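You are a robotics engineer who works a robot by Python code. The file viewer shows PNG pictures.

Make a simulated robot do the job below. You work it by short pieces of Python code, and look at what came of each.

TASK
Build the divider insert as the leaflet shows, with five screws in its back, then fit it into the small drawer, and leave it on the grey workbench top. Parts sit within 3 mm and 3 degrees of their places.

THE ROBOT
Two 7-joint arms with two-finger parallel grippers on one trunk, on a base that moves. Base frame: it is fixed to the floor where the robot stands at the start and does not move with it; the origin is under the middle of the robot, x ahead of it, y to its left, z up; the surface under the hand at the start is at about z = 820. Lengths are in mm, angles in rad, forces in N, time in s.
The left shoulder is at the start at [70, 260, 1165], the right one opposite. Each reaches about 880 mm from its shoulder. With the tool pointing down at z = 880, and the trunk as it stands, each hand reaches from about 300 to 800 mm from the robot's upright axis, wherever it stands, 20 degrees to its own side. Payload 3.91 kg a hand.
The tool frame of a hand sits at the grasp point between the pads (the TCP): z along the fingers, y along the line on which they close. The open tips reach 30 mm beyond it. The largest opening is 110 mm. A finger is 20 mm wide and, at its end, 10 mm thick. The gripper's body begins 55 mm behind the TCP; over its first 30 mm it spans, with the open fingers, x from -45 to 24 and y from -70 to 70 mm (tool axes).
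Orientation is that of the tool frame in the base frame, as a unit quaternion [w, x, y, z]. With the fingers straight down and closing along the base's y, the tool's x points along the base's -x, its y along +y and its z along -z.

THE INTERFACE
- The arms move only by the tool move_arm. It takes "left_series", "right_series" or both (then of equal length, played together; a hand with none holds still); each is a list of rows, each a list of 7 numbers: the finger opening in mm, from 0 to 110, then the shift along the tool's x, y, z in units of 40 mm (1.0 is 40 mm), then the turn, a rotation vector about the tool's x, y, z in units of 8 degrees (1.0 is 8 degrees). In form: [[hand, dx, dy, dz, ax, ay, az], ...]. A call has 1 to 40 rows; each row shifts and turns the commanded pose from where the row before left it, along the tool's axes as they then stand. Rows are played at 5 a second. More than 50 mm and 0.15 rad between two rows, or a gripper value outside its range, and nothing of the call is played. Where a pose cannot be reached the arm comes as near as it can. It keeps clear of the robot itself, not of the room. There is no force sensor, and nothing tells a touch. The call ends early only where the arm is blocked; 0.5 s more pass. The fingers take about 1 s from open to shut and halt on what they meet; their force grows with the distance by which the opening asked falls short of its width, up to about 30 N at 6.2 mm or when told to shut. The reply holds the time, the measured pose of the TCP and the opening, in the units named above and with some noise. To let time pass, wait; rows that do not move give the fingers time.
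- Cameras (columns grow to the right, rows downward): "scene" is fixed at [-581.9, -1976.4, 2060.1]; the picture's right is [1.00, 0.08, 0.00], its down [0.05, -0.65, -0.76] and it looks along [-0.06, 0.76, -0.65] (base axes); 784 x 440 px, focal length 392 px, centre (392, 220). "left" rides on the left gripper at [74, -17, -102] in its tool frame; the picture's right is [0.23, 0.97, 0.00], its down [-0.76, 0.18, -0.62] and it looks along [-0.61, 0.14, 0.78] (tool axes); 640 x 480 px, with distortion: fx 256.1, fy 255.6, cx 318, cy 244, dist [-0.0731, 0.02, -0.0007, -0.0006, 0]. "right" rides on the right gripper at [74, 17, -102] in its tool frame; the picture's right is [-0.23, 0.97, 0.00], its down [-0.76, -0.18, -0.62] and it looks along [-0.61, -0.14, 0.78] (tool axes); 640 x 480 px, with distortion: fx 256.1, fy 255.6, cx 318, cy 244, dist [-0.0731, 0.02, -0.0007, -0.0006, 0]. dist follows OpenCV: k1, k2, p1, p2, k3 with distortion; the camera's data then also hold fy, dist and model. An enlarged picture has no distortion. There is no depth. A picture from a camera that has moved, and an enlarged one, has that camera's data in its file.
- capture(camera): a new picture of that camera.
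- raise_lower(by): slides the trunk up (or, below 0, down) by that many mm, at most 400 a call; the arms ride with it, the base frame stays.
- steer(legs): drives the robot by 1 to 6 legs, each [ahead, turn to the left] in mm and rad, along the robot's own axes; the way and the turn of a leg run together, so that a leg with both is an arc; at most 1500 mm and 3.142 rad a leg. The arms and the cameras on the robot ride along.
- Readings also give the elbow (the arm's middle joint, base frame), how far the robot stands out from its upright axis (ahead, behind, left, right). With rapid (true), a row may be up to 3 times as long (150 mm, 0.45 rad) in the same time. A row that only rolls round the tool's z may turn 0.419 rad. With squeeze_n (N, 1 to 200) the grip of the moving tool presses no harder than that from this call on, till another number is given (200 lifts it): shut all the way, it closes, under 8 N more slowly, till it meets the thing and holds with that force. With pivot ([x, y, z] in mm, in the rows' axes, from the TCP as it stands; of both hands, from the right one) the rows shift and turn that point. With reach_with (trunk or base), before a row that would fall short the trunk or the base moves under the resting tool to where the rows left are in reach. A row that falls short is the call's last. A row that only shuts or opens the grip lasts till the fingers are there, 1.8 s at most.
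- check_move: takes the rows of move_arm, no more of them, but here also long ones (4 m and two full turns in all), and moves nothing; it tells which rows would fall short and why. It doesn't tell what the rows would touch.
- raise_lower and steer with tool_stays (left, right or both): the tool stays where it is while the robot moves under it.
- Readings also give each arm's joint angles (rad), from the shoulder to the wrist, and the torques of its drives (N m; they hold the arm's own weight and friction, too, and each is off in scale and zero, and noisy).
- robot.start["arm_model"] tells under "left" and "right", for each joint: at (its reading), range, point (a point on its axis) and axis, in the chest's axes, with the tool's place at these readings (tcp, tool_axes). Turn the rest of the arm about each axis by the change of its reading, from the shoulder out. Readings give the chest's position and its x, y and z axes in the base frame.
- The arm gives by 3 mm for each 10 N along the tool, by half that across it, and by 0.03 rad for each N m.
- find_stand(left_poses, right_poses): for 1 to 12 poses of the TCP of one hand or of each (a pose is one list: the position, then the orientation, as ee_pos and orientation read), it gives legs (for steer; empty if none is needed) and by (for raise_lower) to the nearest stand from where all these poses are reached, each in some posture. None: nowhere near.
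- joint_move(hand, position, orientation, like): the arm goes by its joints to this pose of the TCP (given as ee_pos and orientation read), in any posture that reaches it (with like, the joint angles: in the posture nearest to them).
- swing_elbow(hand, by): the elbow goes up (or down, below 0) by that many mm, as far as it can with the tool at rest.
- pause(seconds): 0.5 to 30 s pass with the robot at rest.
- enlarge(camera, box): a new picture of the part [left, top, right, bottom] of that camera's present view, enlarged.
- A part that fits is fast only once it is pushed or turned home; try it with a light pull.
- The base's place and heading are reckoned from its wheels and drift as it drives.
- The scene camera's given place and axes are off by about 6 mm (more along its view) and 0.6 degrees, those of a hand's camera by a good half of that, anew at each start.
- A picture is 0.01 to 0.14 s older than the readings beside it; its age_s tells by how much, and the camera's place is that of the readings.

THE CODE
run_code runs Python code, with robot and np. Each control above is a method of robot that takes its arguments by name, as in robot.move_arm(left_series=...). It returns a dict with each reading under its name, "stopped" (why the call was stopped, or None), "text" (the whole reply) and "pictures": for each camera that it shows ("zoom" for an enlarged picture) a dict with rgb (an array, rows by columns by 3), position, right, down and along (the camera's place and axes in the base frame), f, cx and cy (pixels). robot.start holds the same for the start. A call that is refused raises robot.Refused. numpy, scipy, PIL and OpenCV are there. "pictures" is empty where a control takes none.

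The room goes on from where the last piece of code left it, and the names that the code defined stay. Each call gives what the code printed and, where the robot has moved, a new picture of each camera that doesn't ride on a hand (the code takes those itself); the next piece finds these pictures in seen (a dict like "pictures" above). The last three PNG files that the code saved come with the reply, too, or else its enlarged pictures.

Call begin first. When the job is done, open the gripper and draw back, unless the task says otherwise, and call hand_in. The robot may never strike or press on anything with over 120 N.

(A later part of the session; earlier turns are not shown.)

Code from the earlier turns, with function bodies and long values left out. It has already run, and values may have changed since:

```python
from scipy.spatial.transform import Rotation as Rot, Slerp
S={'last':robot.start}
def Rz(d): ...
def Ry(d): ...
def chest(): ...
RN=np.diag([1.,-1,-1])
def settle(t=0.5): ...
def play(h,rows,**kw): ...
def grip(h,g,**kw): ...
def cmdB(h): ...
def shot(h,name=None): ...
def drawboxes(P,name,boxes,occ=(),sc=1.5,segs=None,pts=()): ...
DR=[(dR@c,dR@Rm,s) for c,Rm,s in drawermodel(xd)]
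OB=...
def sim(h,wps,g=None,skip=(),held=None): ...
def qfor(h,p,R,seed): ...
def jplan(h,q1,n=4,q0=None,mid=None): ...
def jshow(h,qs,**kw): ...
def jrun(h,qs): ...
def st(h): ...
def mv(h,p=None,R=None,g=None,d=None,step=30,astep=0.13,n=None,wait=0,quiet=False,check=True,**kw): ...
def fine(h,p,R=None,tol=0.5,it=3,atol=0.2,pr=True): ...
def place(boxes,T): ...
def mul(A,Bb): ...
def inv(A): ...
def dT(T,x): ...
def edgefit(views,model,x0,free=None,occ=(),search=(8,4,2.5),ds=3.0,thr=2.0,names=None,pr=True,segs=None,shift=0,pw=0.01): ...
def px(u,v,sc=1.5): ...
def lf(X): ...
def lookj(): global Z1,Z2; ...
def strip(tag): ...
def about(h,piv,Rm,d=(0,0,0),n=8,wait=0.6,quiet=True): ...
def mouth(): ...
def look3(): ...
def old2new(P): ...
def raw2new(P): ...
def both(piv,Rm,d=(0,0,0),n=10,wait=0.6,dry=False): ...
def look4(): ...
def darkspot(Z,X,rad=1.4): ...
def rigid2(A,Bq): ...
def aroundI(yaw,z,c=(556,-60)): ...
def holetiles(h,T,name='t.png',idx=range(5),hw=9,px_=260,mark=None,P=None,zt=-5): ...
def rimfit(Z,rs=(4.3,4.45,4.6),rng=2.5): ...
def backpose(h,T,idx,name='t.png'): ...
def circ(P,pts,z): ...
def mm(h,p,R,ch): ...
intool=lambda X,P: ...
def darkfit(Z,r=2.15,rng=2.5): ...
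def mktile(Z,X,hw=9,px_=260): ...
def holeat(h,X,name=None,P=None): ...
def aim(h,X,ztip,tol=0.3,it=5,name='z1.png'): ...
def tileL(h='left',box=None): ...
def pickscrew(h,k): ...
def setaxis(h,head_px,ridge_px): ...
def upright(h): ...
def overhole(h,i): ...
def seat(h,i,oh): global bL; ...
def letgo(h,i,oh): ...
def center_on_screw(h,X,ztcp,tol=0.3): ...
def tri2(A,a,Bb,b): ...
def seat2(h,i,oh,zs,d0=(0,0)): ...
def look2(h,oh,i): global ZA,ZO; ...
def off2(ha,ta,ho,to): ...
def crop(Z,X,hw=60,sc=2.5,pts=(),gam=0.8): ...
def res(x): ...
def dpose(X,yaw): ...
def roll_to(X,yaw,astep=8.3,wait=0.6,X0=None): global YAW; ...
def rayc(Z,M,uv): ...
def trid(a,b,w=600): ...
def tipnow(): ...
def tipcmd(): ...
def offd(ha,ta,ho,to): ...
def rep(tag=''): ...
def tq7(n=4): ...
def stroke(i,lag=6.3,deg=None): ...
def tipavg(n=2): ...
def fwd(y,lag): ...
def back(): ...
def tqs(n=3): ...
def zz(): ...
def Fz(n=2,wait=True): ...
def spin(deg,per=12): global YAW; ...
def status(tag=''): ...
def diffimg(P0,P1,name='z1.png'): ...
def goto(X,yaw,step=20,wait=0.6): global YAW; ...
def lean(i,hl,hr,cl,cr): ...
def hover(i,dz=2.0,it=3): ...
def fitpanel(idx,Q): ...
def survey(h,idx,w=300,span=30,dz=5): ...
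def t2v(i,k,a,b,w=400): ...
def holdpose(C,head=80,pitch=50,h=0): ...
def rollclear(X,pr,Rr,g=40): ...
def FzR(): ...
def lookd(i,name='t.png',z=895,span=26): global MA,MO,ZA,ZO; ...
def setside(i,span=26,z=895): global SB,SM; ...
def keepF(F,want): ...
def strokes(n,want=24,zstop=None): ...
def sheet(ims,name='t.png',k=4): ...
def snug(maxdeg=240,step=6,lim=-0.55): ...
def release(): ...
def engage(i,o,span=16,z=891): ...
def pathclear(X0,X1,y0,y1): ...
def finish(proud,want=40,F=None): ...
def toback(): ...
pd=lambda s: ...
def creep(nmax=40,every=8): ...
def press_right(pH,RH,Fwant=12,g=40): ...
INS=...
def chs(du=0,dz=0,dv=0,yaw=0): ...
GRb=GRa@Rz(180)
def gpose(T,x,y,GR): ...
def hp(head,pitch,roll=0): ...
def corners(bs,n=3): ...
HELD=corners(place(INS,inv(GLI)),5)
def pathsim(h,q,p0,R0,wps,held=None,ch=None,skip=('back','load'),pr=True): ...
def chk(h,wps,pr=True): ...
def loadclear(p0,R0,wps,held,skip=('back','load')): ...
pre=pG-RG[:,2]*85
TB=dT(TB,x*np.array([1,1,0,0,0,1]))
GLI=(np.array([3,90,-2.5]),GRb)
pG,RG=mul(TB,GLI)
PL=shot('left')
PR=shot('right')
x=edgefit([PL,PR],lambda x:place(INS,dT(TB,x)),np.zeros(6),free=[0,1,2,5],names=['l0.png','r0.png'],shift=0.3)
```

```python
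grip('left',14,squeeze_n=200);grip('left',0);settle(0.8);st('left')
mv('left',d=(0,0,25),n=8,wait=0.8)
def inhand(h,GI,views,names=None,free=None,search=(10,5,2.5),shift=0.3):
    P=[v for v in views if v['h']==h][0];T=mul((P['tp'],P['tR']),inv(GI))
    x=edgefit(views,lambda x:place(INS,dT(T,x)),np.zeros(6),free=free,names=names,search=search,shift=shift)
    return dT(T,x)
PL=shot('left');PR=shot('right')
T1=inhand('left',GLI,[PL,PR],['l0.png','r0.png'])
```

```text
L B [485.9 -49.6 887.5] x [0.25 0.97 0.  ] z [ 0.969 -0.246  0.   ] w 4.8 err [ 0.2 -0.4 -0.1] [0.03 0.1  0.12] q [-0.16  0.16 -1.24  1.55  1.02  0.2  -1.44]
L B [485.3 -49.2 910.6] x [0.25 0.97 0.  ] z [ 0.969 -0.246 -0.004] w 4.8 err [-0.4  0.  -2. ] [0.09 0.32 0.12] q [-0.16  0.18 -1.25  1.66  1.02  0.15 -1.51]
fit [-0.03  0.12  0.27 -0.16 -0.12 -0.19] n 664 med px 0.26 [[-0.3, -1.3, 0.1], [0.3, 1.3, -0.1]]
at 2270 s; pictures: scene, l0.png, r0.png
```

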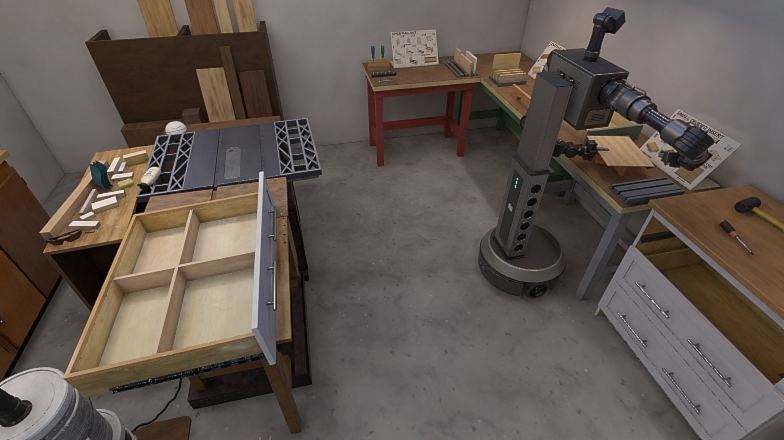

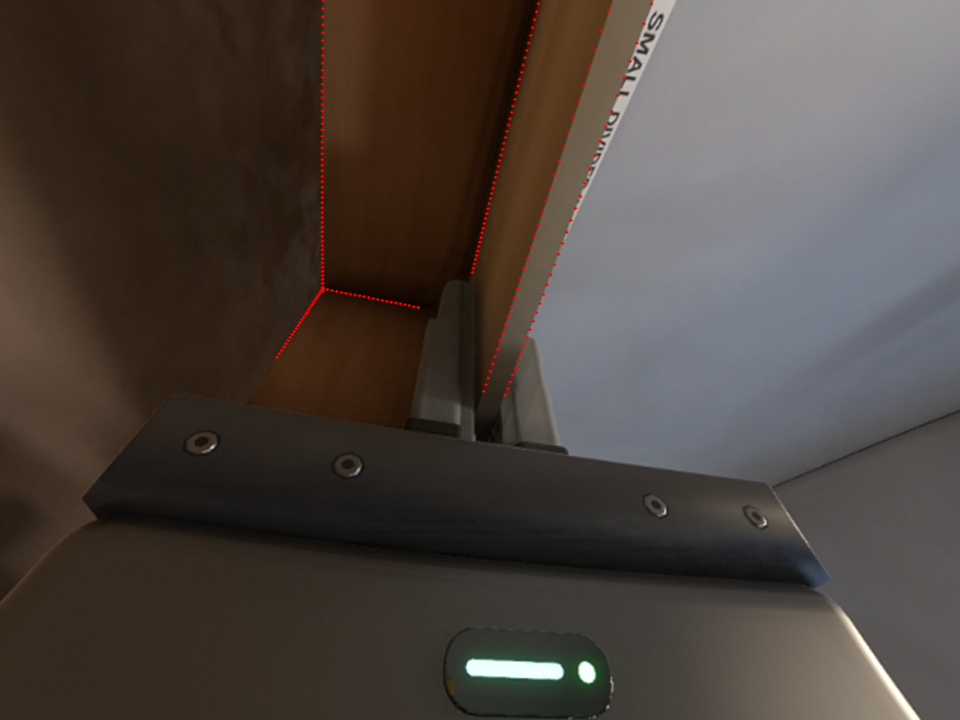

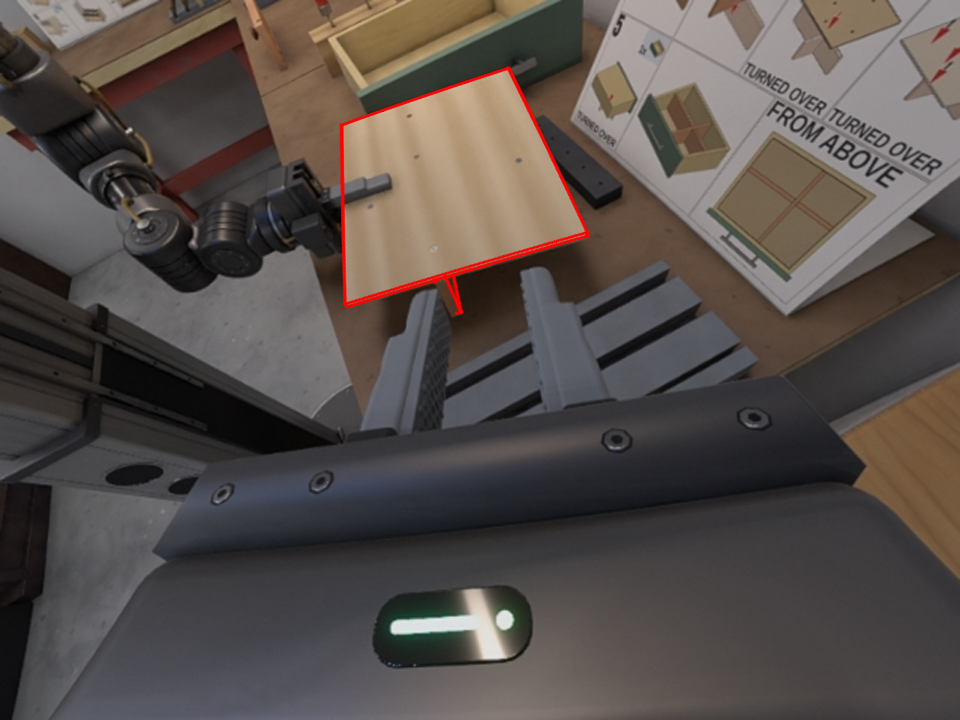

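```python
HELD=corners(place(INS,inv(GLI)),5);OB['back']=[];OB['load']=[]
PF=np.array([545,-35,1150.]);hd,pt=-30,-55
w=[(pG+[0,0,100],RG),(np.array([530,-35,1050.]),hp(hd,0,-90)),(PF,hp(hd,pt,-90)),(PF,hp(hd,pt,-180)),(PF,hp(hd,pt,90)),((520,0,1030),hp(-45,0,90))]
chk('left',w);sim('left',w[:5],held=HELD)
```

```text
[1, 2, 5, 9, 13, 16] every row is in reach
[486. -50. 988.] hand (43.6, 'table') arm (59.5, 'table') load (30.9, 'table') other 322 q [-0.16  0.21 -1.29  1.96  1.03  0.01 -1.74] e 0
[ 530.  -35. 1050.] hand (117.1, 'drawer') arm (125.8, 'table') load (58.8, 'drawer') other 322 q [ 0.06  0.43 -1.28  2.2   0.81 -0.29 -1.62] e 0
[ 545.  -35. 1150.] hand (110.0, 'drawer') arm (101.2, 'table') load (106.8, 'drawer') other 319 q [ 0.19  0.26 -1.21  1.8   0.87  0.73 -1.33] e 0
[ 545.  -35. 1150.] hand (124.0, 'table') arm (101.6, 'table') load (175.1, 'drawer') other 307 q [ 0.07  0.22 -1.    1.82  0.61  0.78  0.15] e 0
[ 545.  -35. 1150.] hand (124.0, 'table') arm (105.2, 'table') load (200.5, 'strip') other 279 q [-0.04  0.14 -0.79  1.84  0.31  0.81  1.62] e 0
every row is in reach
at 2270 s; pictures: scene
```

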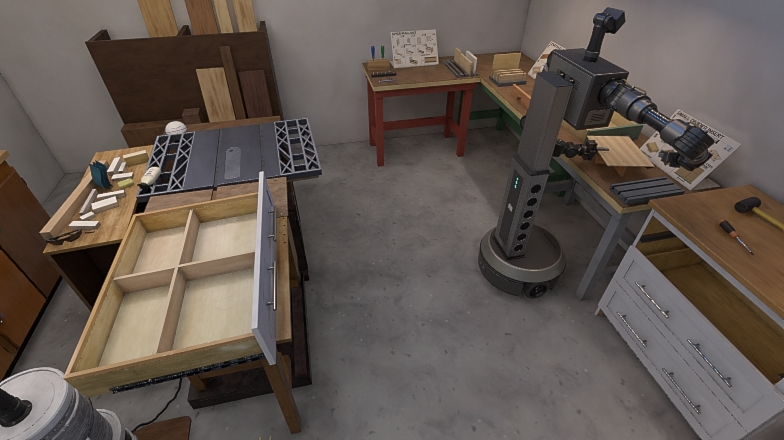

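```python
mv('left',*w[0],step=15)
mv('left',*w[1],step=15,astep=0.06)
chk('left',w[2:])
mv('left',*w[2],step=15,astep=0.06,wait=0.6)
chk('left',w[3:])
PL=shot('left');T1=inhand('left',GLI,[PL],['l0.png'],shift=0)
PR=shot('right','r0.png')
```

```text
L B [486.8 -50.  987. ] x [0.25 0.97 0.  ] z [ 0.969 -0.246 -0.004] w 4.8 err [ 0.9  0.1 -0.5] [0.28 0.16 0.25] q [-0.15  0.21 -1.3   1.96  1.04  0.   -1.74]
L B [ 529.2  -35.1 1049.2] x [ 0.51  0.86 -0.  ] z [ 0.863 -0.506  0.005] w 4.8 err [-0.8 -0.1 -0.8] [-0.17 -0.24 -0.39] q [ 0.06  0.43 -1.28  2.2   0.8  -0.28 -1.61]
[3, 7, 11, 14] every row is in reach
L B [ 546.2  -34.  1148.1] x [ 0.5   0.86 -0.  ] z [ 0.5   -0.29   0.816] w 4.8 err [ 1.2  1.  -1.9] [ 0.09  0.31 -0.16] q [ 0.18  0.26 -1.2   1.81  0.86  0.73 -1.34]
[4, 8, 11] every row is in reach
fit [-0.34 -1.4   0.71  0.03 -0.02  0.08] n 157 med px 0.06
at 2278 s; pictures: scene, l0.png, r0.png
```

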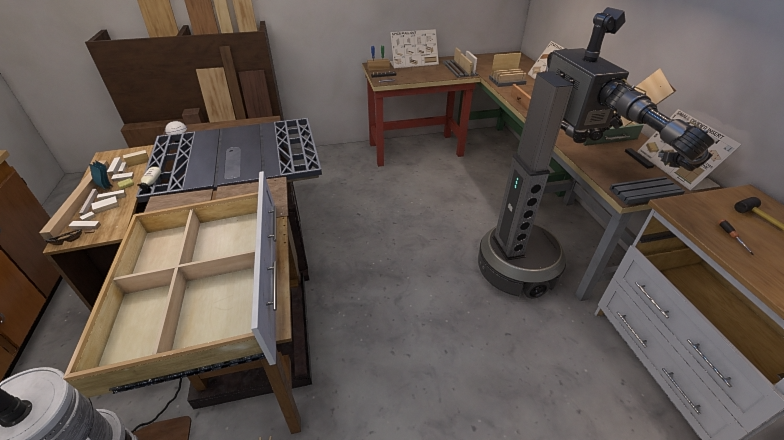

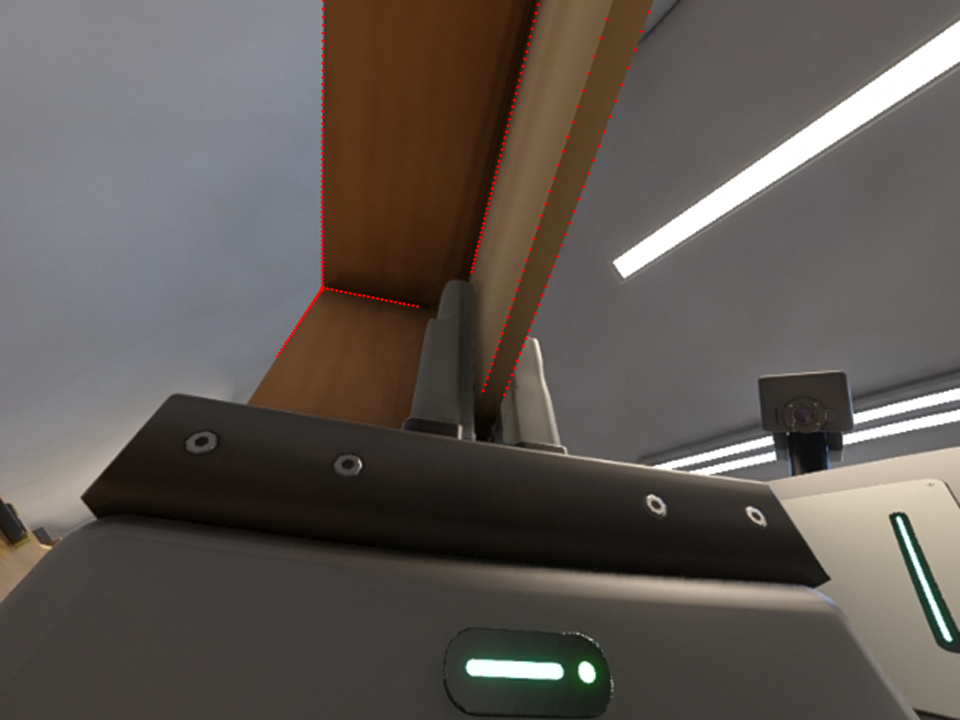

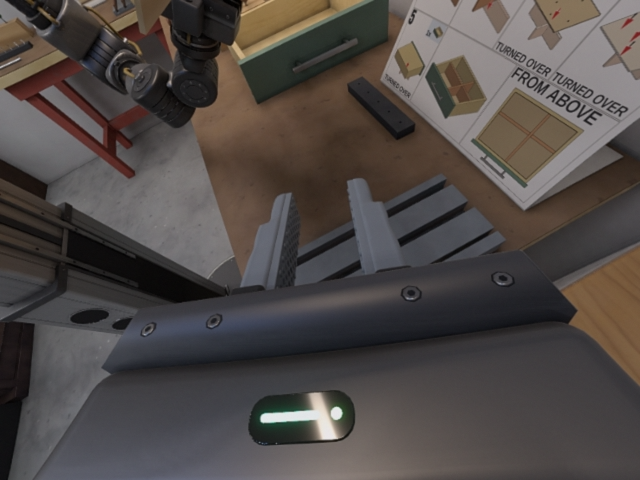

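```python
rows=[[0,0,0,0,0,0,-a/8] for a in [3,6,9]+[12]*12+[9,6,3]]
print(sum(r[6] for r in rows)*8, robot.check_move(left_series=rows)['text'])
r=play('left',rows);settle(0.6);st('left')
PL=shot('left');T1=inhand('left',GLI,[PL],['l0.png'],shift=0)
print(cmdB('left')[1].round(2),hp(hd,pt,90).round(2))
```

```text
-180.0 every row is in reach
L B [ 546.2  -34.1 1148.2] x [-0.5  -0.87 -0.  ] z [ 0.499 -0.287  0.818] w 4.8 err [ 1.2  0.9 -1.8] [0.14 0.09 0.22] q [-0.04  0.14 -0.78  1.84  0.3   0.8   1.61]
fit [ 1.77  0.95  1.33  0.24 -0.25 -0.25] n 157 med px 0.07 
[[-0.5   0.71  0.5 ]
 [-0.87 -0.41 -0.29]
 [ 0.   -0.57  0.82]] [[-0.5   0.71  0.5 ]
 [-0.87 -0.41 -0.29]
 [ 0.   -0.57  0.82]]
at 2282 s; pictures: scene, l0.png
```

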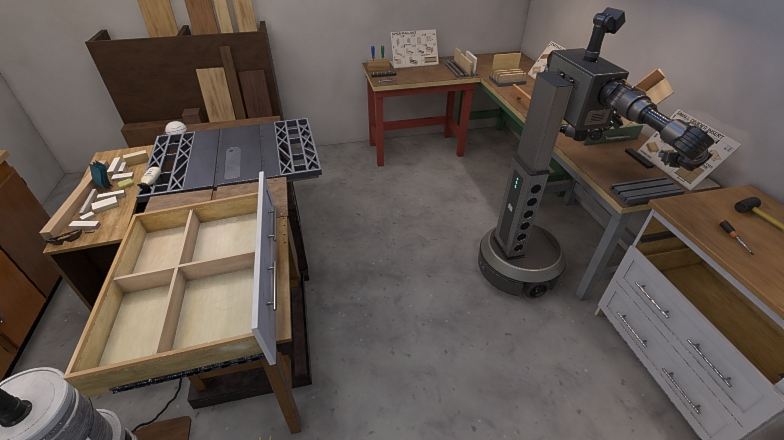

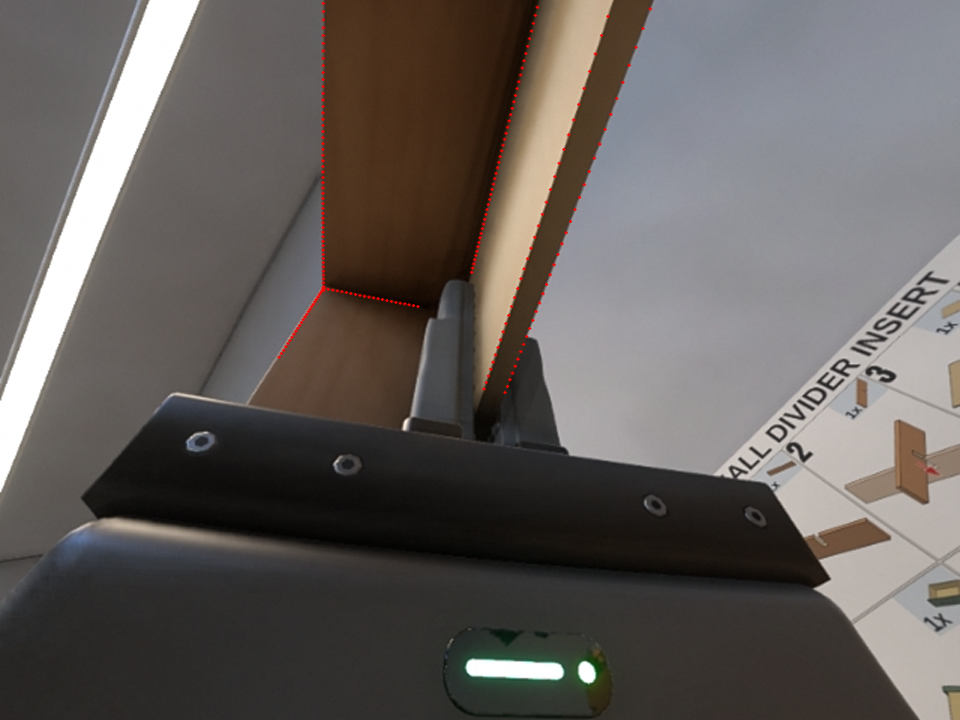

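```python
PH=np.array([480,-45,915.]);RH=hp(-30,0,90)
w=[((520,-35,1040),hp(-30,-10,90)),((485,-45,980),RH),(PH,RH)]
sim('left',w,held=HELD)
TH=mul((PH,RH),inv(GLI));print(TH[0].round(),TH[1].round(2))
GTOP=(np.array([3,25,45.]),RN.copy())
pr_,Rr_=mul(TH,GTOP);print(pr_.round(),Rr_.round(2))
wr=[((520,-300,1130),hp(65,60)),(pr_+[0,0,130],Rr_),(pr_,Rr_)]
sim('right',wr)
```

```text
[ 520.  -35. 1040.] hand (117.4, 'table') arm (105.9, 'table') load (114.4, 'drawer') other 297 q [-0.27  0.28 -0.81  2.09  0.32  0.05  1.52] e 0
[485. -45. 980.] hand (105.0, 'table') arm (109.8, 'table') load (69.8, 'drawer') other 327 q [-0.35  0.27 -0.84  2.03  0.34  0.    1.47] e 0
[480. -45. 915.] hand (40.0, 'table') arm (50.0, 'table') load (42.5, 'drawer') other 330 q [-0.34  0.25 -0.83  1.81  0.34  0.2   1.54] e 0
every row is in reach
[556. -93. 918.] [[ 0.5  -0.87  0.  ]
 [ 0.87  0.5  -0.  ]
 [-0.    0.    1.  ]]
[536. -78. 962.] [[ 0.5   0.87 -0.  ]
 [ 0.87 -0.5   0.  ]
 [-0.   -0.   -1.  ]]
[ 520. -300. 1130.] hand (129.4, 'chest') arm (177.3, 'chest') load  other 188 q [ 2.16  0.93 -2.47  2.41 -0.53 -0.09 -1.44] e 0.091
[ 536.  -78. 1092.] hand (238.8, 'rack') arm (305.9, 'chest') load  other 11 q [ 2.15 -0.21 -2.31  2.03 -0.58  0.19 -0.5 ] e 0
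[536. -78. 962.] hand (112.5, 'table') arm (272.5, 'drawer') load  other 3 q [ 1.82 -0.28 -2.47  1.87 -0.59 -0.01 -0.59] e 0
right hand would fall short: row 10, 11 (row 10: the arm would meet the other arm; short by 45.0 mm and 0.0 rad; the last pose is in reach with the trunk moved by -100.0 mm; with reach_with the robot looks for a place from which the rows are in reach)
at 2282 s; pictures: scene
```

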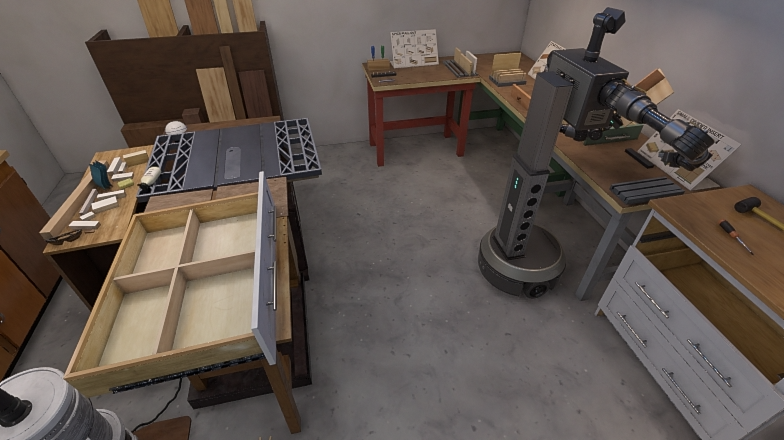

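```python
for p_,R_ in w: mv('left',p_,R_,step=15,astep=0.06)
settle(0.6)
PL=shot('left');PR=shot('right')
T1=inhand('left',GLI,[PL,PR],['l0.png','r0.png'])
print(T1[0].round(1),Rot.from_matrix(T1[1]).as_euler('zyx',degrees=True).round(2))
OB['load']=place(INS,T1)
pr_,Rr_=mul(T1,GTOP)
wr=[((560,-330,1080),hp(65,55)),(pr_+[0,0,110],Rr_),(pr_,Rr_)]
sim('right',wr,g=34)
```

```text
L B [ 520.5  -33.2 1038.2] x [-0.5  -0.87 -0.  ] z [ 0.851 -0.494  0.177] w 4.8 err [ 0.5  1.8 -1.8] [ 0.1  -0.28 -0.07] q [-0.26  0.29 -0.83  2.08  0.34  0.06  1.52]
L B [485.7 -45.4 980.5] x [-0.5  -0.87  0.  ] z [ 0.867 -0.499 -0.001] w 4.8 err [ 0.7 -0.4  0.5] [-0.03  0.08  0.07] q [-0.35  0.27 -0.85  2.03  0.36 -0.    1.47]
L B [480.9 -44.9 913.8] x [-0.5  -0.87  0.  ] z [ 0.866 -0.5    0.   ] w 4.8 err [ 0.9  0.1 -1.2] [ 0.   -0.    0.01] q [-0.34  0.24 -0.84  1.8   0.34  0.2   1.54]
fit [ 1.    0.95 -0.63  0.15  0.06 -0.12] n 1104 med px 0.18 [[0.5, 0.1, 0.4], [-0.5, -0.1, -0.4]]
[558.1 -92.4 916.6] [59.95  0.03  0.12]
[ 560. -330. 1080.] hand (124.6, 'chest') arm (171.9, 'chest') load  other 269 q [ 1.36  1.19 -1.57  2.31 -0.86 -0.14 -1.7 ] e 0
[ 538.  -77. 1072.] hand (60.7, 'load') arm (225.1, 'load') load  other 118 q [ 1.66  0.01 -1.76  1.96 -1.37  0.01 -0.67] e 0
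[538. -77. 962.] hand (10.9, 'load') arm (115.0, 'load') load  other 12 q [ 1.45 -0.02 -1.92  1.8  -1.26 -0.19 -0.81] e 0
every row is in reach
at 2289 s; pictures: scene, l0.png, r0.png
```

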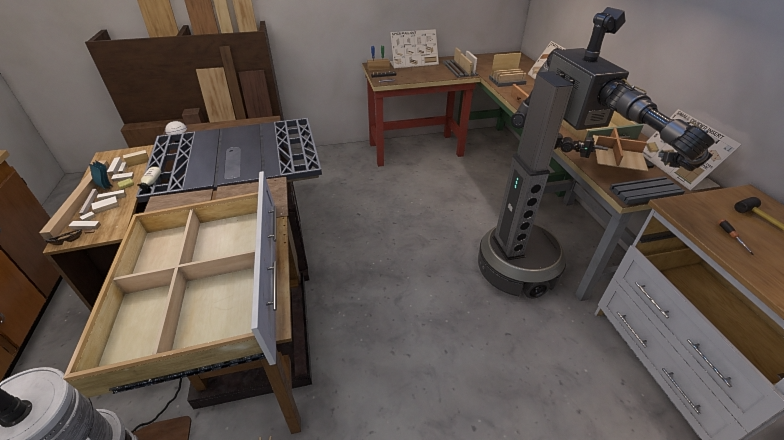

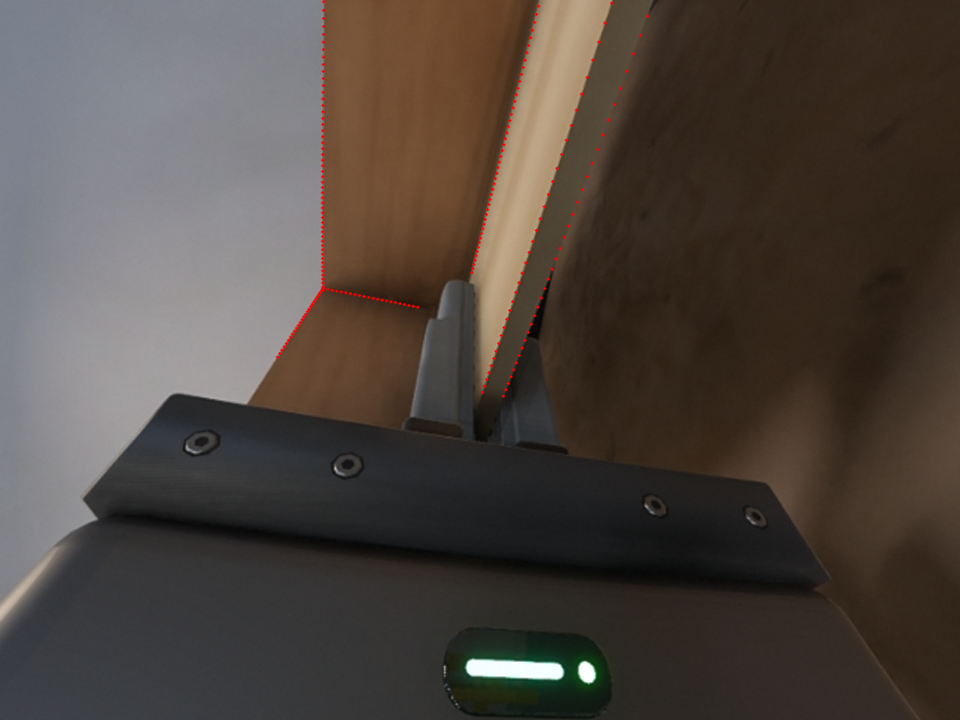

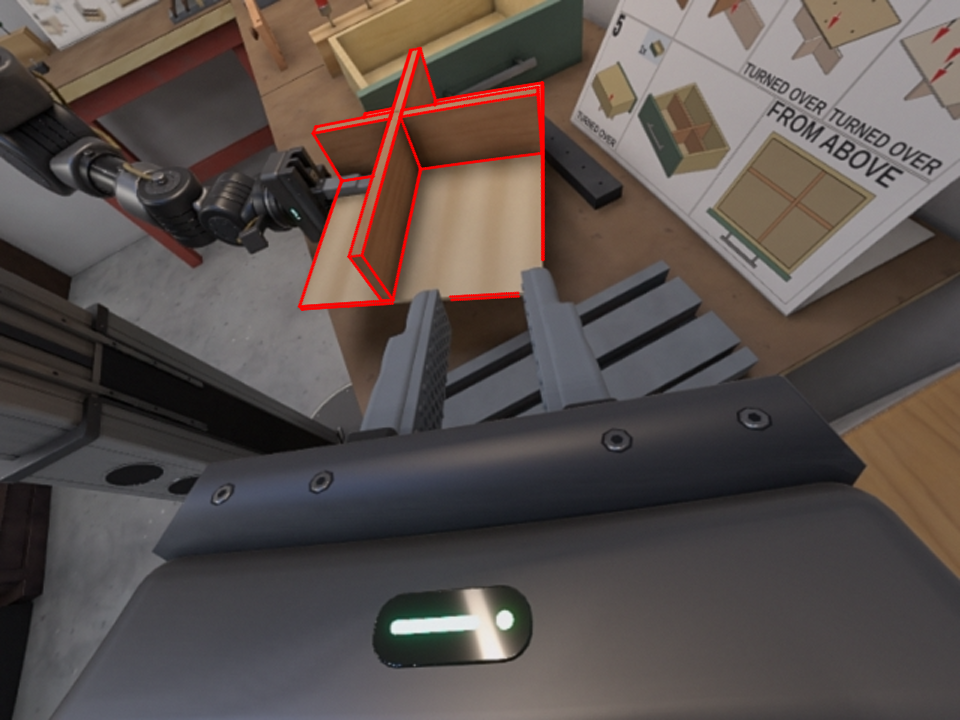

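```python
grip('right',34,squeeze_n=200)
mv('right',*wr[0]);mv('right',*wr[1]);mv('right',pr_+[0,0,70],Rr_,step=15,wait=0.6)
PL=shot('left');PR=shot('right')
x=edgefit([PR],lambda x:place(INS,dT(T1,x)),np.zeros(6),names=['r0.png'],search=(8,4,2.5))
drawboxes(PL,'l0.png',place(INS,T1));
```

```text
R B [ 560.7 -331.3 1079.7] x [0.34 0.74 0.57] z [ 0.242  0.517 -0.821] w 34.5 err [ 0.7 -1.3 -0.3] [-0.2  -0.01  0.09] q [ 1.35  1.19 -1.54  2.31 -0.88 -0.13 -1.7 ]
R B [ 539.5  -78.4 1070.5] x [0.49 0.87 0.  ] z [-0.001  0.002 -1.   ] w 34.5 err [ 1.5 -1.  -1.2] [-0.01  0.01  0.43] q [ 1.76 -0.02 -1.88  1.97 -1.21  0.06 -0.65]
R B [ 539.1  -78.1 1031.9] x [0.49 0.87 0.  ] z [-0.001  0.002 -1.   ] w 34.5 err [ 1.1 -0.7  0.2] [-0.01  0.01  0.43] q [ 1.68 -0.03 -1.94  1.93 -1.18 -0.02 -0.69]
fit [-2.24  0.94 -0.39 -0.09  0.19  0.01] n 478 med px 0.22
at 2296 s; pictures: scene, r0.png, l0.png
```

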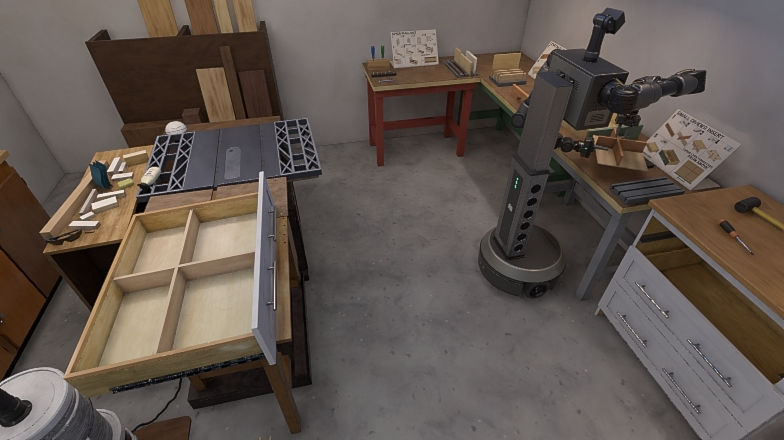

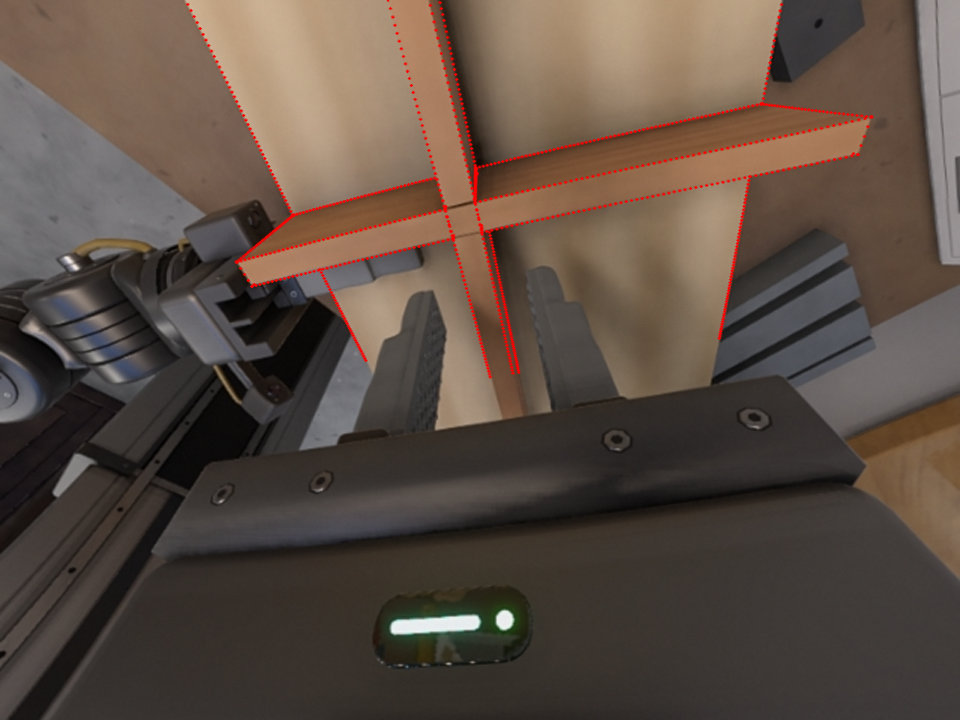

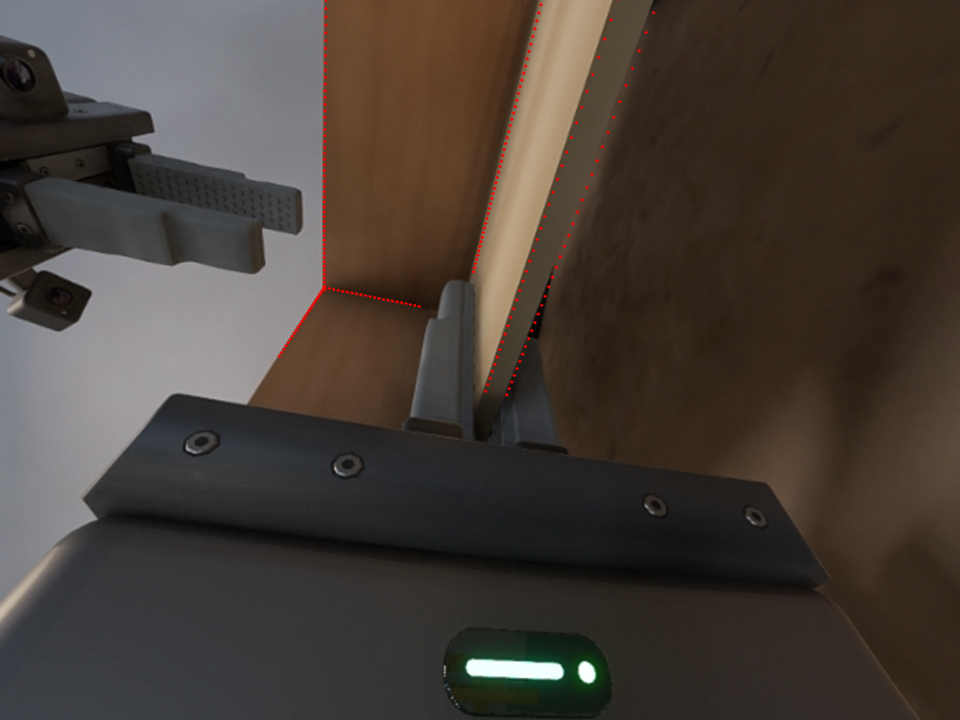

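```python
T1r=dT(T1,x);GTOP=(np.array([4,25,46.]),RN.copy());pr_,Rr_=mul(T1r,GTOP)
grip('right',28)
fine('right',pr_+[0,0,62],Rr_,tol=0.8,atol=0.3)
mv('right',d=(0,0,-62),step=10,wait=0.6)
PR=shot('right');x=edgefit([PR],lambda x:place(INS,dT(T1r,x)),np.zeros(6),search=(6,4,2.5));T1r=dT(T1r,x)
pr_,Rr_=mul(T1r,GTOP);fine('right',pr_,Rr_,tol=0.6,atol=0.25,it=2)
PR=shot('right');x=edgefit([PR],lambda x:place(INS,dT(T1r,x)),np.zeros(6),search=(4,2.5),names=['r0.png']);T1r=dT(T1r,x)
g=mul(inv(T1r),(PR['tp'],PR['tR']));print(g[0].round(2),Rot.from_matrix(g[1]@RN.T).as_rotvec(degrees=True).round(2))
PL=shot('left');drawboxes(PL,'l0.png',place(INS,T1));
```

```text
fine right 3 [ 0.88 -0.72 -0.42] [0.07 0.11 0.25]
R B [535.8 -75.5 962.5] x [ 0.5   0.86 -0.  ] z [-0.004 -0.001 -1.   ] w 28.6 err [-0.1 -0.1 -0.2] [-0.27 -0.06 -0.11] q [ 1.54 -0.06 -2.05  1.81 -1.12 -0.14 -0.77]
fit [ 0.11 -0.49 -1.12 -0.19 -0.04  0.  ] n 393 med px 0.23 
fine right 2 [-0.78 -0.3   0.29] [ 0.31 -0.08  0.19]
fit [ 0.74  0.18  0.28 -0.04 -0.01 -0.  ] n 397 med px 0.26 
[ 4.09 25.   45.44] [-0.05  0.28 -0.19]
at 2306 s; pictures: scene, r0.png, l0.png
```

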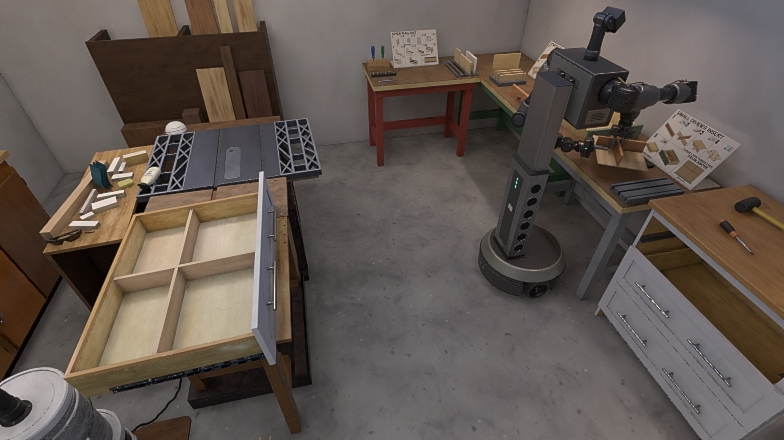

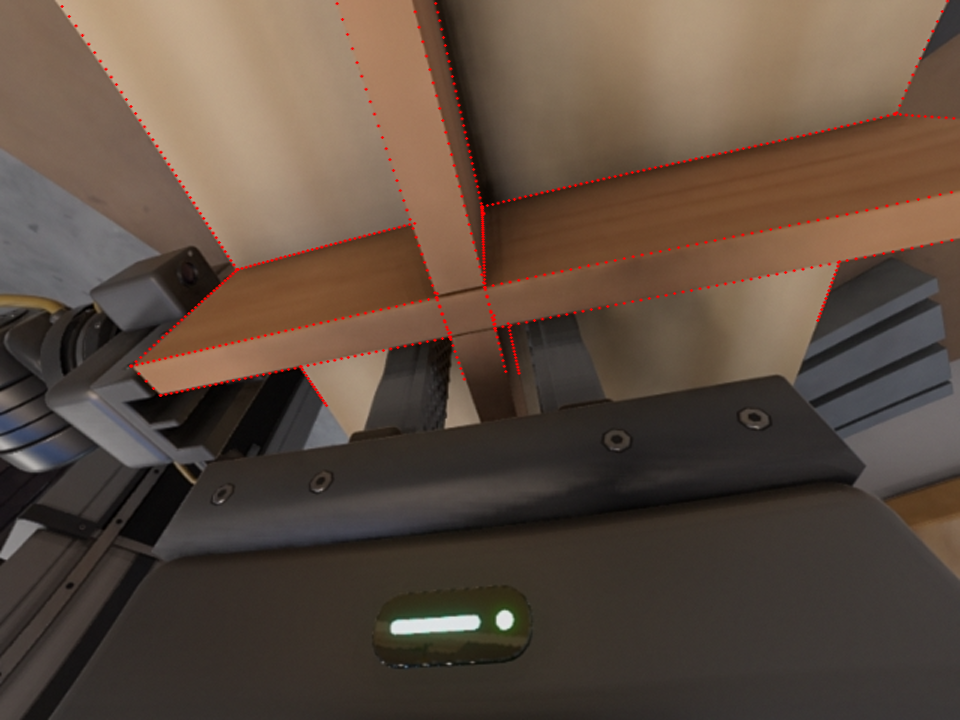

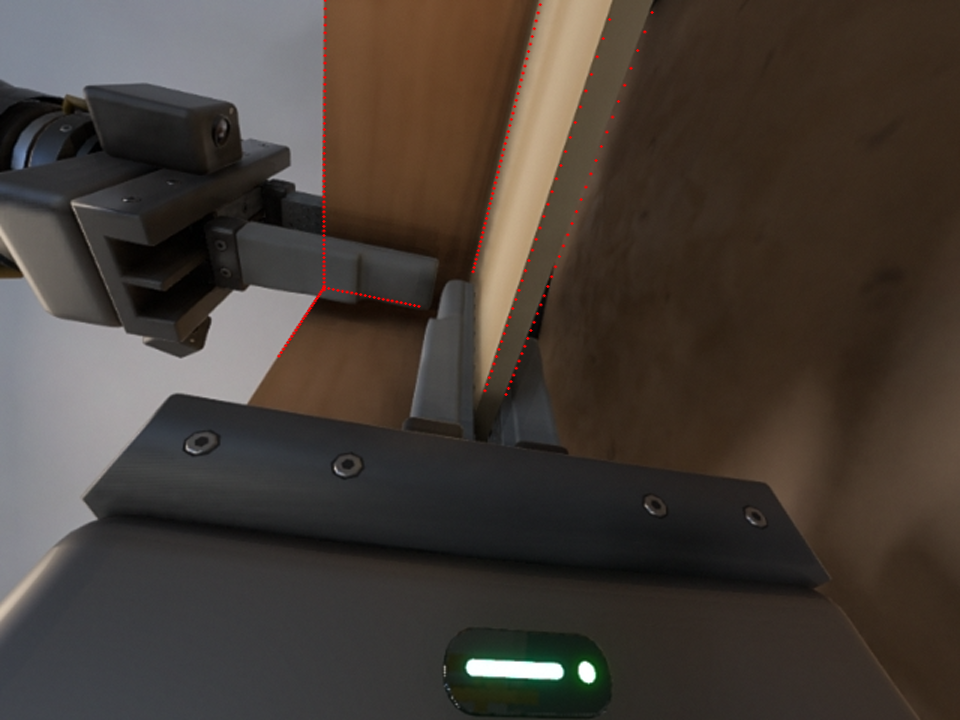

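```python
grip('right',0,squeeze_n=200);settle(0.8);st('right')
wR=S['last']['right_width'];assert 8<wR<13,wR
grip('left',22);settle(0.8);st('left');st('right')
GRI=g
PR=shot('right');T2=inhand('right',GRI,[PR],['r0.png'],shift=0,search=(6,4,2.5))
PL=shot('left');drawboxes(PL,'l0.png',place(INS,T2));
```

```text
R B [537.6 -75.7 959.7] x [ 0.5   0.86 -0.01] z [-0.005 -0.009 -1.   ] w 11.9 err [ 1.5 -0.4 -2. ] [-0.42 -0.11  0.01] q [ 1.53 -0.07 -2.05  1.8  -1.12 -0.13 -0.77]
L B [477.9 -44.9 914.9] x [-0.5  -0.87  0.  ] z [ 0.865 -0.502  0.004] w 21.8 err [-2.1  0.1 -0.1] [-0.2  -0.17 -0.1 ] q [-0.33  0.25 -0.86  1.78  0.36  0.21  1.55]
R B [537.9 -74.2 961. ] x [ 0.5   0.87 -0.01] z [-0.011 -0.004 -1.   ] w 11.9 err [ 1.8  1.2 -0.7] [-0.18  0.23  0.1 ] q [ 1.53 -0.06 -2.05  1.79 -1.12 -0.13 -0.78]
fit [-0.51  0.34  0.36  0.   -0.17 -0.26] n 384 med px 0.25
at 2310 s; pictures: scene, r0.png, l0.png
```

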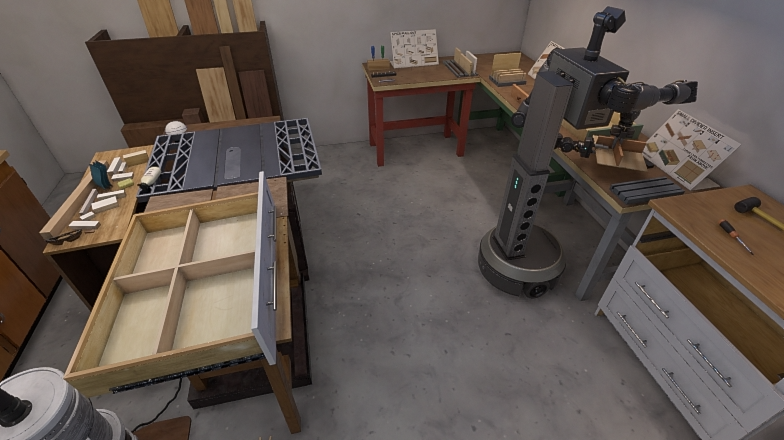

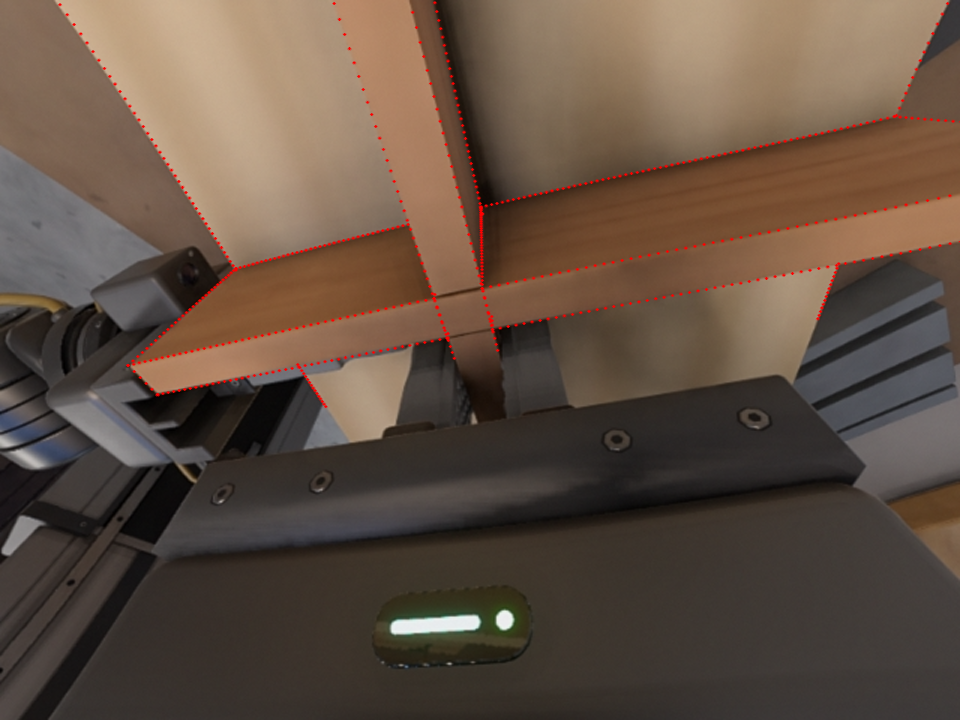

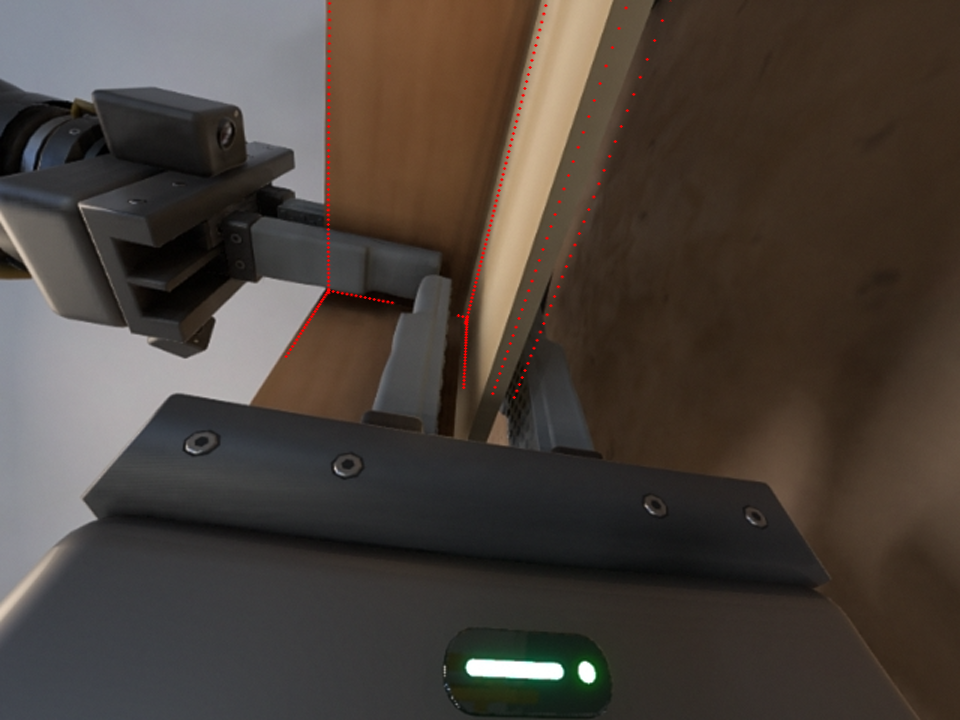

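```python
OB['load']=place(INS,T2);GRI=mul(inv(T2),(PR['tp'],PR['tR']))
mv('left',d=-RH[:,2]*85,step=12)
w=[((385,110,1000),hp(-35,0,90))];sim('left',w);mv('left',*w[0])
qd=qfor('left',np.array([619,322,1070.]),Ry(-38)@RN,[1.66,1.22,-2.06,2.27,-0.77,-0.76,-0.79])
qs=jplan('left',qd,n=4,mid=(0,50,60));jshow('left',qs)
```

```text
L B [406.4  -3.5 914.4] x [-0.5  -0.87  0.  ] z [ 0.865 -0.502  0.004] w 21.8 err [-0.  -1.  -0.6] [-0.2  -0.17 -0.1 ] q [-0.5   0.37 -0.85  1.87  0.39  0.33  1.54]
[ 385.  110. 1000.] hand (26.1, 'load') arm (102.0, 'table') load  other 101 q [-0.66  0.77 -0.74  2.23  0.41  0.29  1.68] e 0
every row is in reach
L B [ 384.4  112.2 1000.8] x [-0.57 -0.82  0.  ] z [ 0.818 -0.575 -0.004] w 21.8 err [-0.6  2.2  0.8] [ 0.1   0.21 -0.08] q [-0.67  0.78 -0.73  2.25  0.41  0.28  1.68]
margin 0.22 [ 0.86  1.21 -0.96  2.29 -1.23 -0.75 -0.77]
[ 449.  190. 1054.] z [ 0.46 -0.83 -0.31] hand (104.1, 'load') arm (163.8, 'table') load  other 148 mid [ 420.  144. 1025.] q1 [-0.3   1.43 -0.69  2.35  0.12  0.16  1.07]
[ 508.  262. 1088.] z [ 0.43 -0.57 -0.7 ] hand (122.7, 'drawer') arm (222.1, 'drawer') load  other 186 mid [ 478.  212. 1065.] q1 [ 0.25  1.6  -0.7   2.41 -0.45 -0.12  0.45]
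[ 564.  303. 1091.] z [ 0.58 -0.25 -0.77] hand (138.0, 'drawer') arm (240.5, 'drivers') load  other 233 mid [ 534.  282. 1083.] q1 [ 0.59  1.44 -0.78  2.41 -0.85 -0.48 -0.16]
[ 619.  322. 1070.] z [ 0.62 -0.   -0.79] hand (134.3, 'drawer') arm (243.5, 'drivers') load  other 256 mid [ 590.  315. 1074.] q1 [ 0.86  1.21 -0.96  2.29 -1.23 -0.75 -0.77]
at 2314 s; pictures: scene
```

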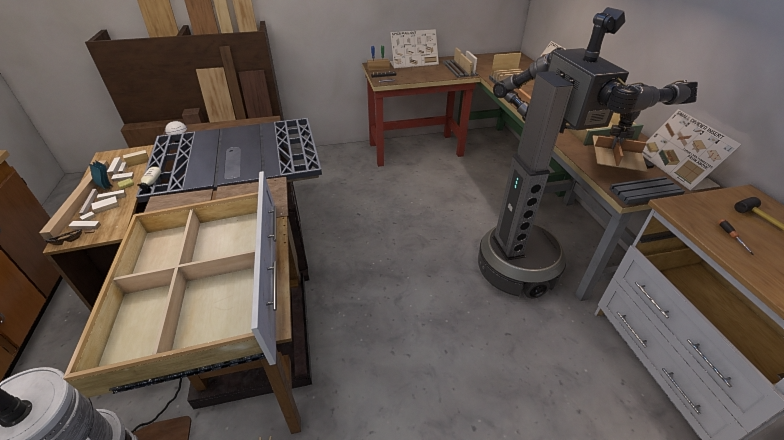

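```python
qd=np.array([1.66,1.22,-2.06,2.27,-0.77,-0.76,-0.79])
qs=jplan('left',qd,n=4,mid=(0,50,60));jshow('left',qs)
jrun('left',qs)
HELDR=corners(place(INS,inv(GRI)),7);OB['load']=[]
TS=(np.array([552,-75,825.]),np.eye(3))
pS,RS_=mul(TS,GRI)
w=[(np.r_[pS[:2]+[-8,-12],965],Rz(30)@RS_),(np.r_[pS[:2],965],RS_),(pS+[0,0,10],RS_)]
sim('right',w,held=HELDR)
```

```text
[ 448.  193. 1052.] z [ 0.49 -0.81 -0.31] hand (101.1, 'load') arm (162.9, 'table') load  other 142 mid [ 419.  133. 1025.] q1 [-0.08  1.45 -1.    2.36  0.25  0.14  1.06]
[ 508.  263. 1083.] z [ 0.54 -0.58 -0.61] hand (121.2, 'drawer') arm (225.8, 'drawer') load  other 188 mid [ 479.  218. 1063.] q1 [ 0.62  1.63 -1.28  2.41 -0.14 -0.15  0.45]
[ 565.  304. 1083.] z [ 0.64 -0.27 -0.72] hand (130.8, 'drawer') arm (234.0, 'drivers') load  other 237 mid [ 534.  281. 1076.] q1 [ 1.2   1.51 -1.61  2.4  -0.49 -0.53 -0.17]
[ 620.  324. 1059.] z [ 0.61  0.01 -0.79] hand (119.2, 'drawer') arm (235.4, 'drivers') load  other 247 mid [ 589.  305. 1060.] q1 [ 1.66  1.22 -2.06  2.27 -0.77 -0.76 -0.79]
L B [ 449.   193.3 1051.8] x [-0.49  0.04 -0.87] z [ 0.492 -0.814 -0.309] w 21.8 err [ 1.   0.7 -0.6] [ 0.15  0.1  -0.11] q [-0.15  1.45 -0.92  2.36  0.23  0.13  1.06]
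L B [ 507.9  264.1 1085.7] x [ 0.14  0.77 -0.62] z [ 0.537 -0.585 -0.607] w 21.8 err [0.3 0.7 0.2] [-0.11  0.15  0.  ] q [ 0.37  1.66 -1.    2.44 -0.14 -0.15  0.49]
L B [ 565.5  303.5 1068.4] x [0.55 0.82 0.18] z [ 0.639 -0.269 -0.72 ] w 21.8 err [ 0.6  0.2 -0.6] [-0.02  0.05  0.  ] q [ 0.84  1.5  -1.27  2.39 -0.47 -0.54 -0.21]
L B [ 620.7  323.5 1053.6] x [0.79 0.01 0.61] z [ 0.613  0.011 -0.79 ] w 21.8 err [ 0.  -0.3 -0.7] [0.09 0.06 0.23] q [ 1.57  1.23 -1.94  2.27 -0.82 -0.76 -0.79]
[548. -63. 965.] hand (111.9, 'table') arm (263.7, 'drawer') load (38.0, 'drawer') other 261 q [ 1.52 -0.07 -1.98  1.75 -1.18 -0.11 -0.29] e 0
[556. -51. 965.] hand (114.9, 'table') arm (256.0, 'drawer') load (34.8, 'drawer') other 264 q [ 1.48 -0.08 -1.92  1.68 -1.24 -0.12  0.18] e 0
[556. -51. 880.] hand (30.1, 'table') arm (195.2, 'table') load (10.0, 'table') other 265 q [ 1.33 -0.11 -2.03  1.5  -1.12 -0.2   0.04] e 0
every row is in reach
at 2324 s; pictures: scene
```

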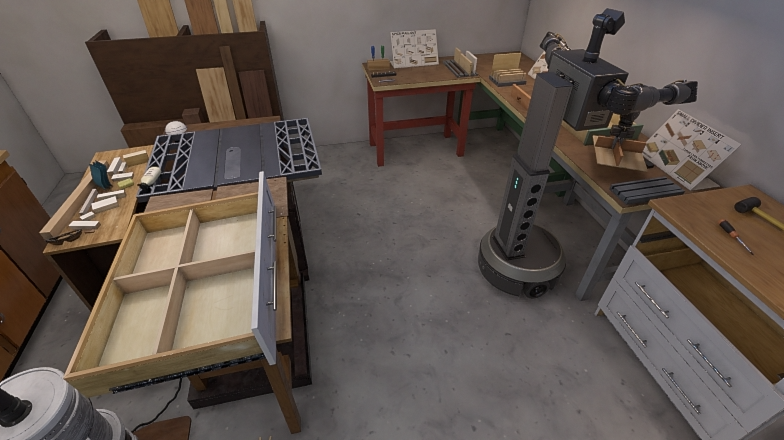

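```python
for p_,R_ in w: mv('right',p_,R_,step=12,astep=0.07)
settle(0.6)
PR=shot('right');T2=inhand('right',GRI,[PR],['r0.png'],shift=0,search=(6,4,2.5))
print(T2[0].round(1),Rot.from_matrix(T2[1]).as_rotvec(degrees=True).round(2))
PL=shot('left');drawboxes(PL,'l0.png',place(INS,T2)+DR);
```

```text
R B [548.  -61.8 965.6] x [ 0.86  0.51 -0.01] z [-0.011 -0.007 -1.   ] w 11.9 err [-0.   0.9  0.6] [-0.32  0.28  0.31] q [ 1.52 -0.07 -1.98  1.74 -1.19 -0.11 -0.3 ]
R B [557.1 -50.5 964.2] x [ 1.    0.   -0.01] z [-0.011 -0.006 -1.   ] w 11.9 err [ 1.1  0.2 -0.8] [-0.46  0.27 -0.04] q [ 1.48 -0.08 -1.91  1.67 -1.26 -0.12  0.18]
R B [558.6 -51.1 878.1] x [ 1.  0. -0.] z [-0.005 -0.003 -1.   ] w 11.9 err [ 2.6 -0.4 -2. ] [-0.28 -0.11  0.18] q [ 1.31 -0.11 -2.04  1.47 -1.12 -0.21  0.02]
fit [-0.13  0.01 -0.08 -0.01  0.01 -0.06] n 352 med px 0.46 
[553.4 -76.5 833.9] [-0.41 -0.09  0.04]
at 2331 s; pictures: scene, r0.png, l0.png
```

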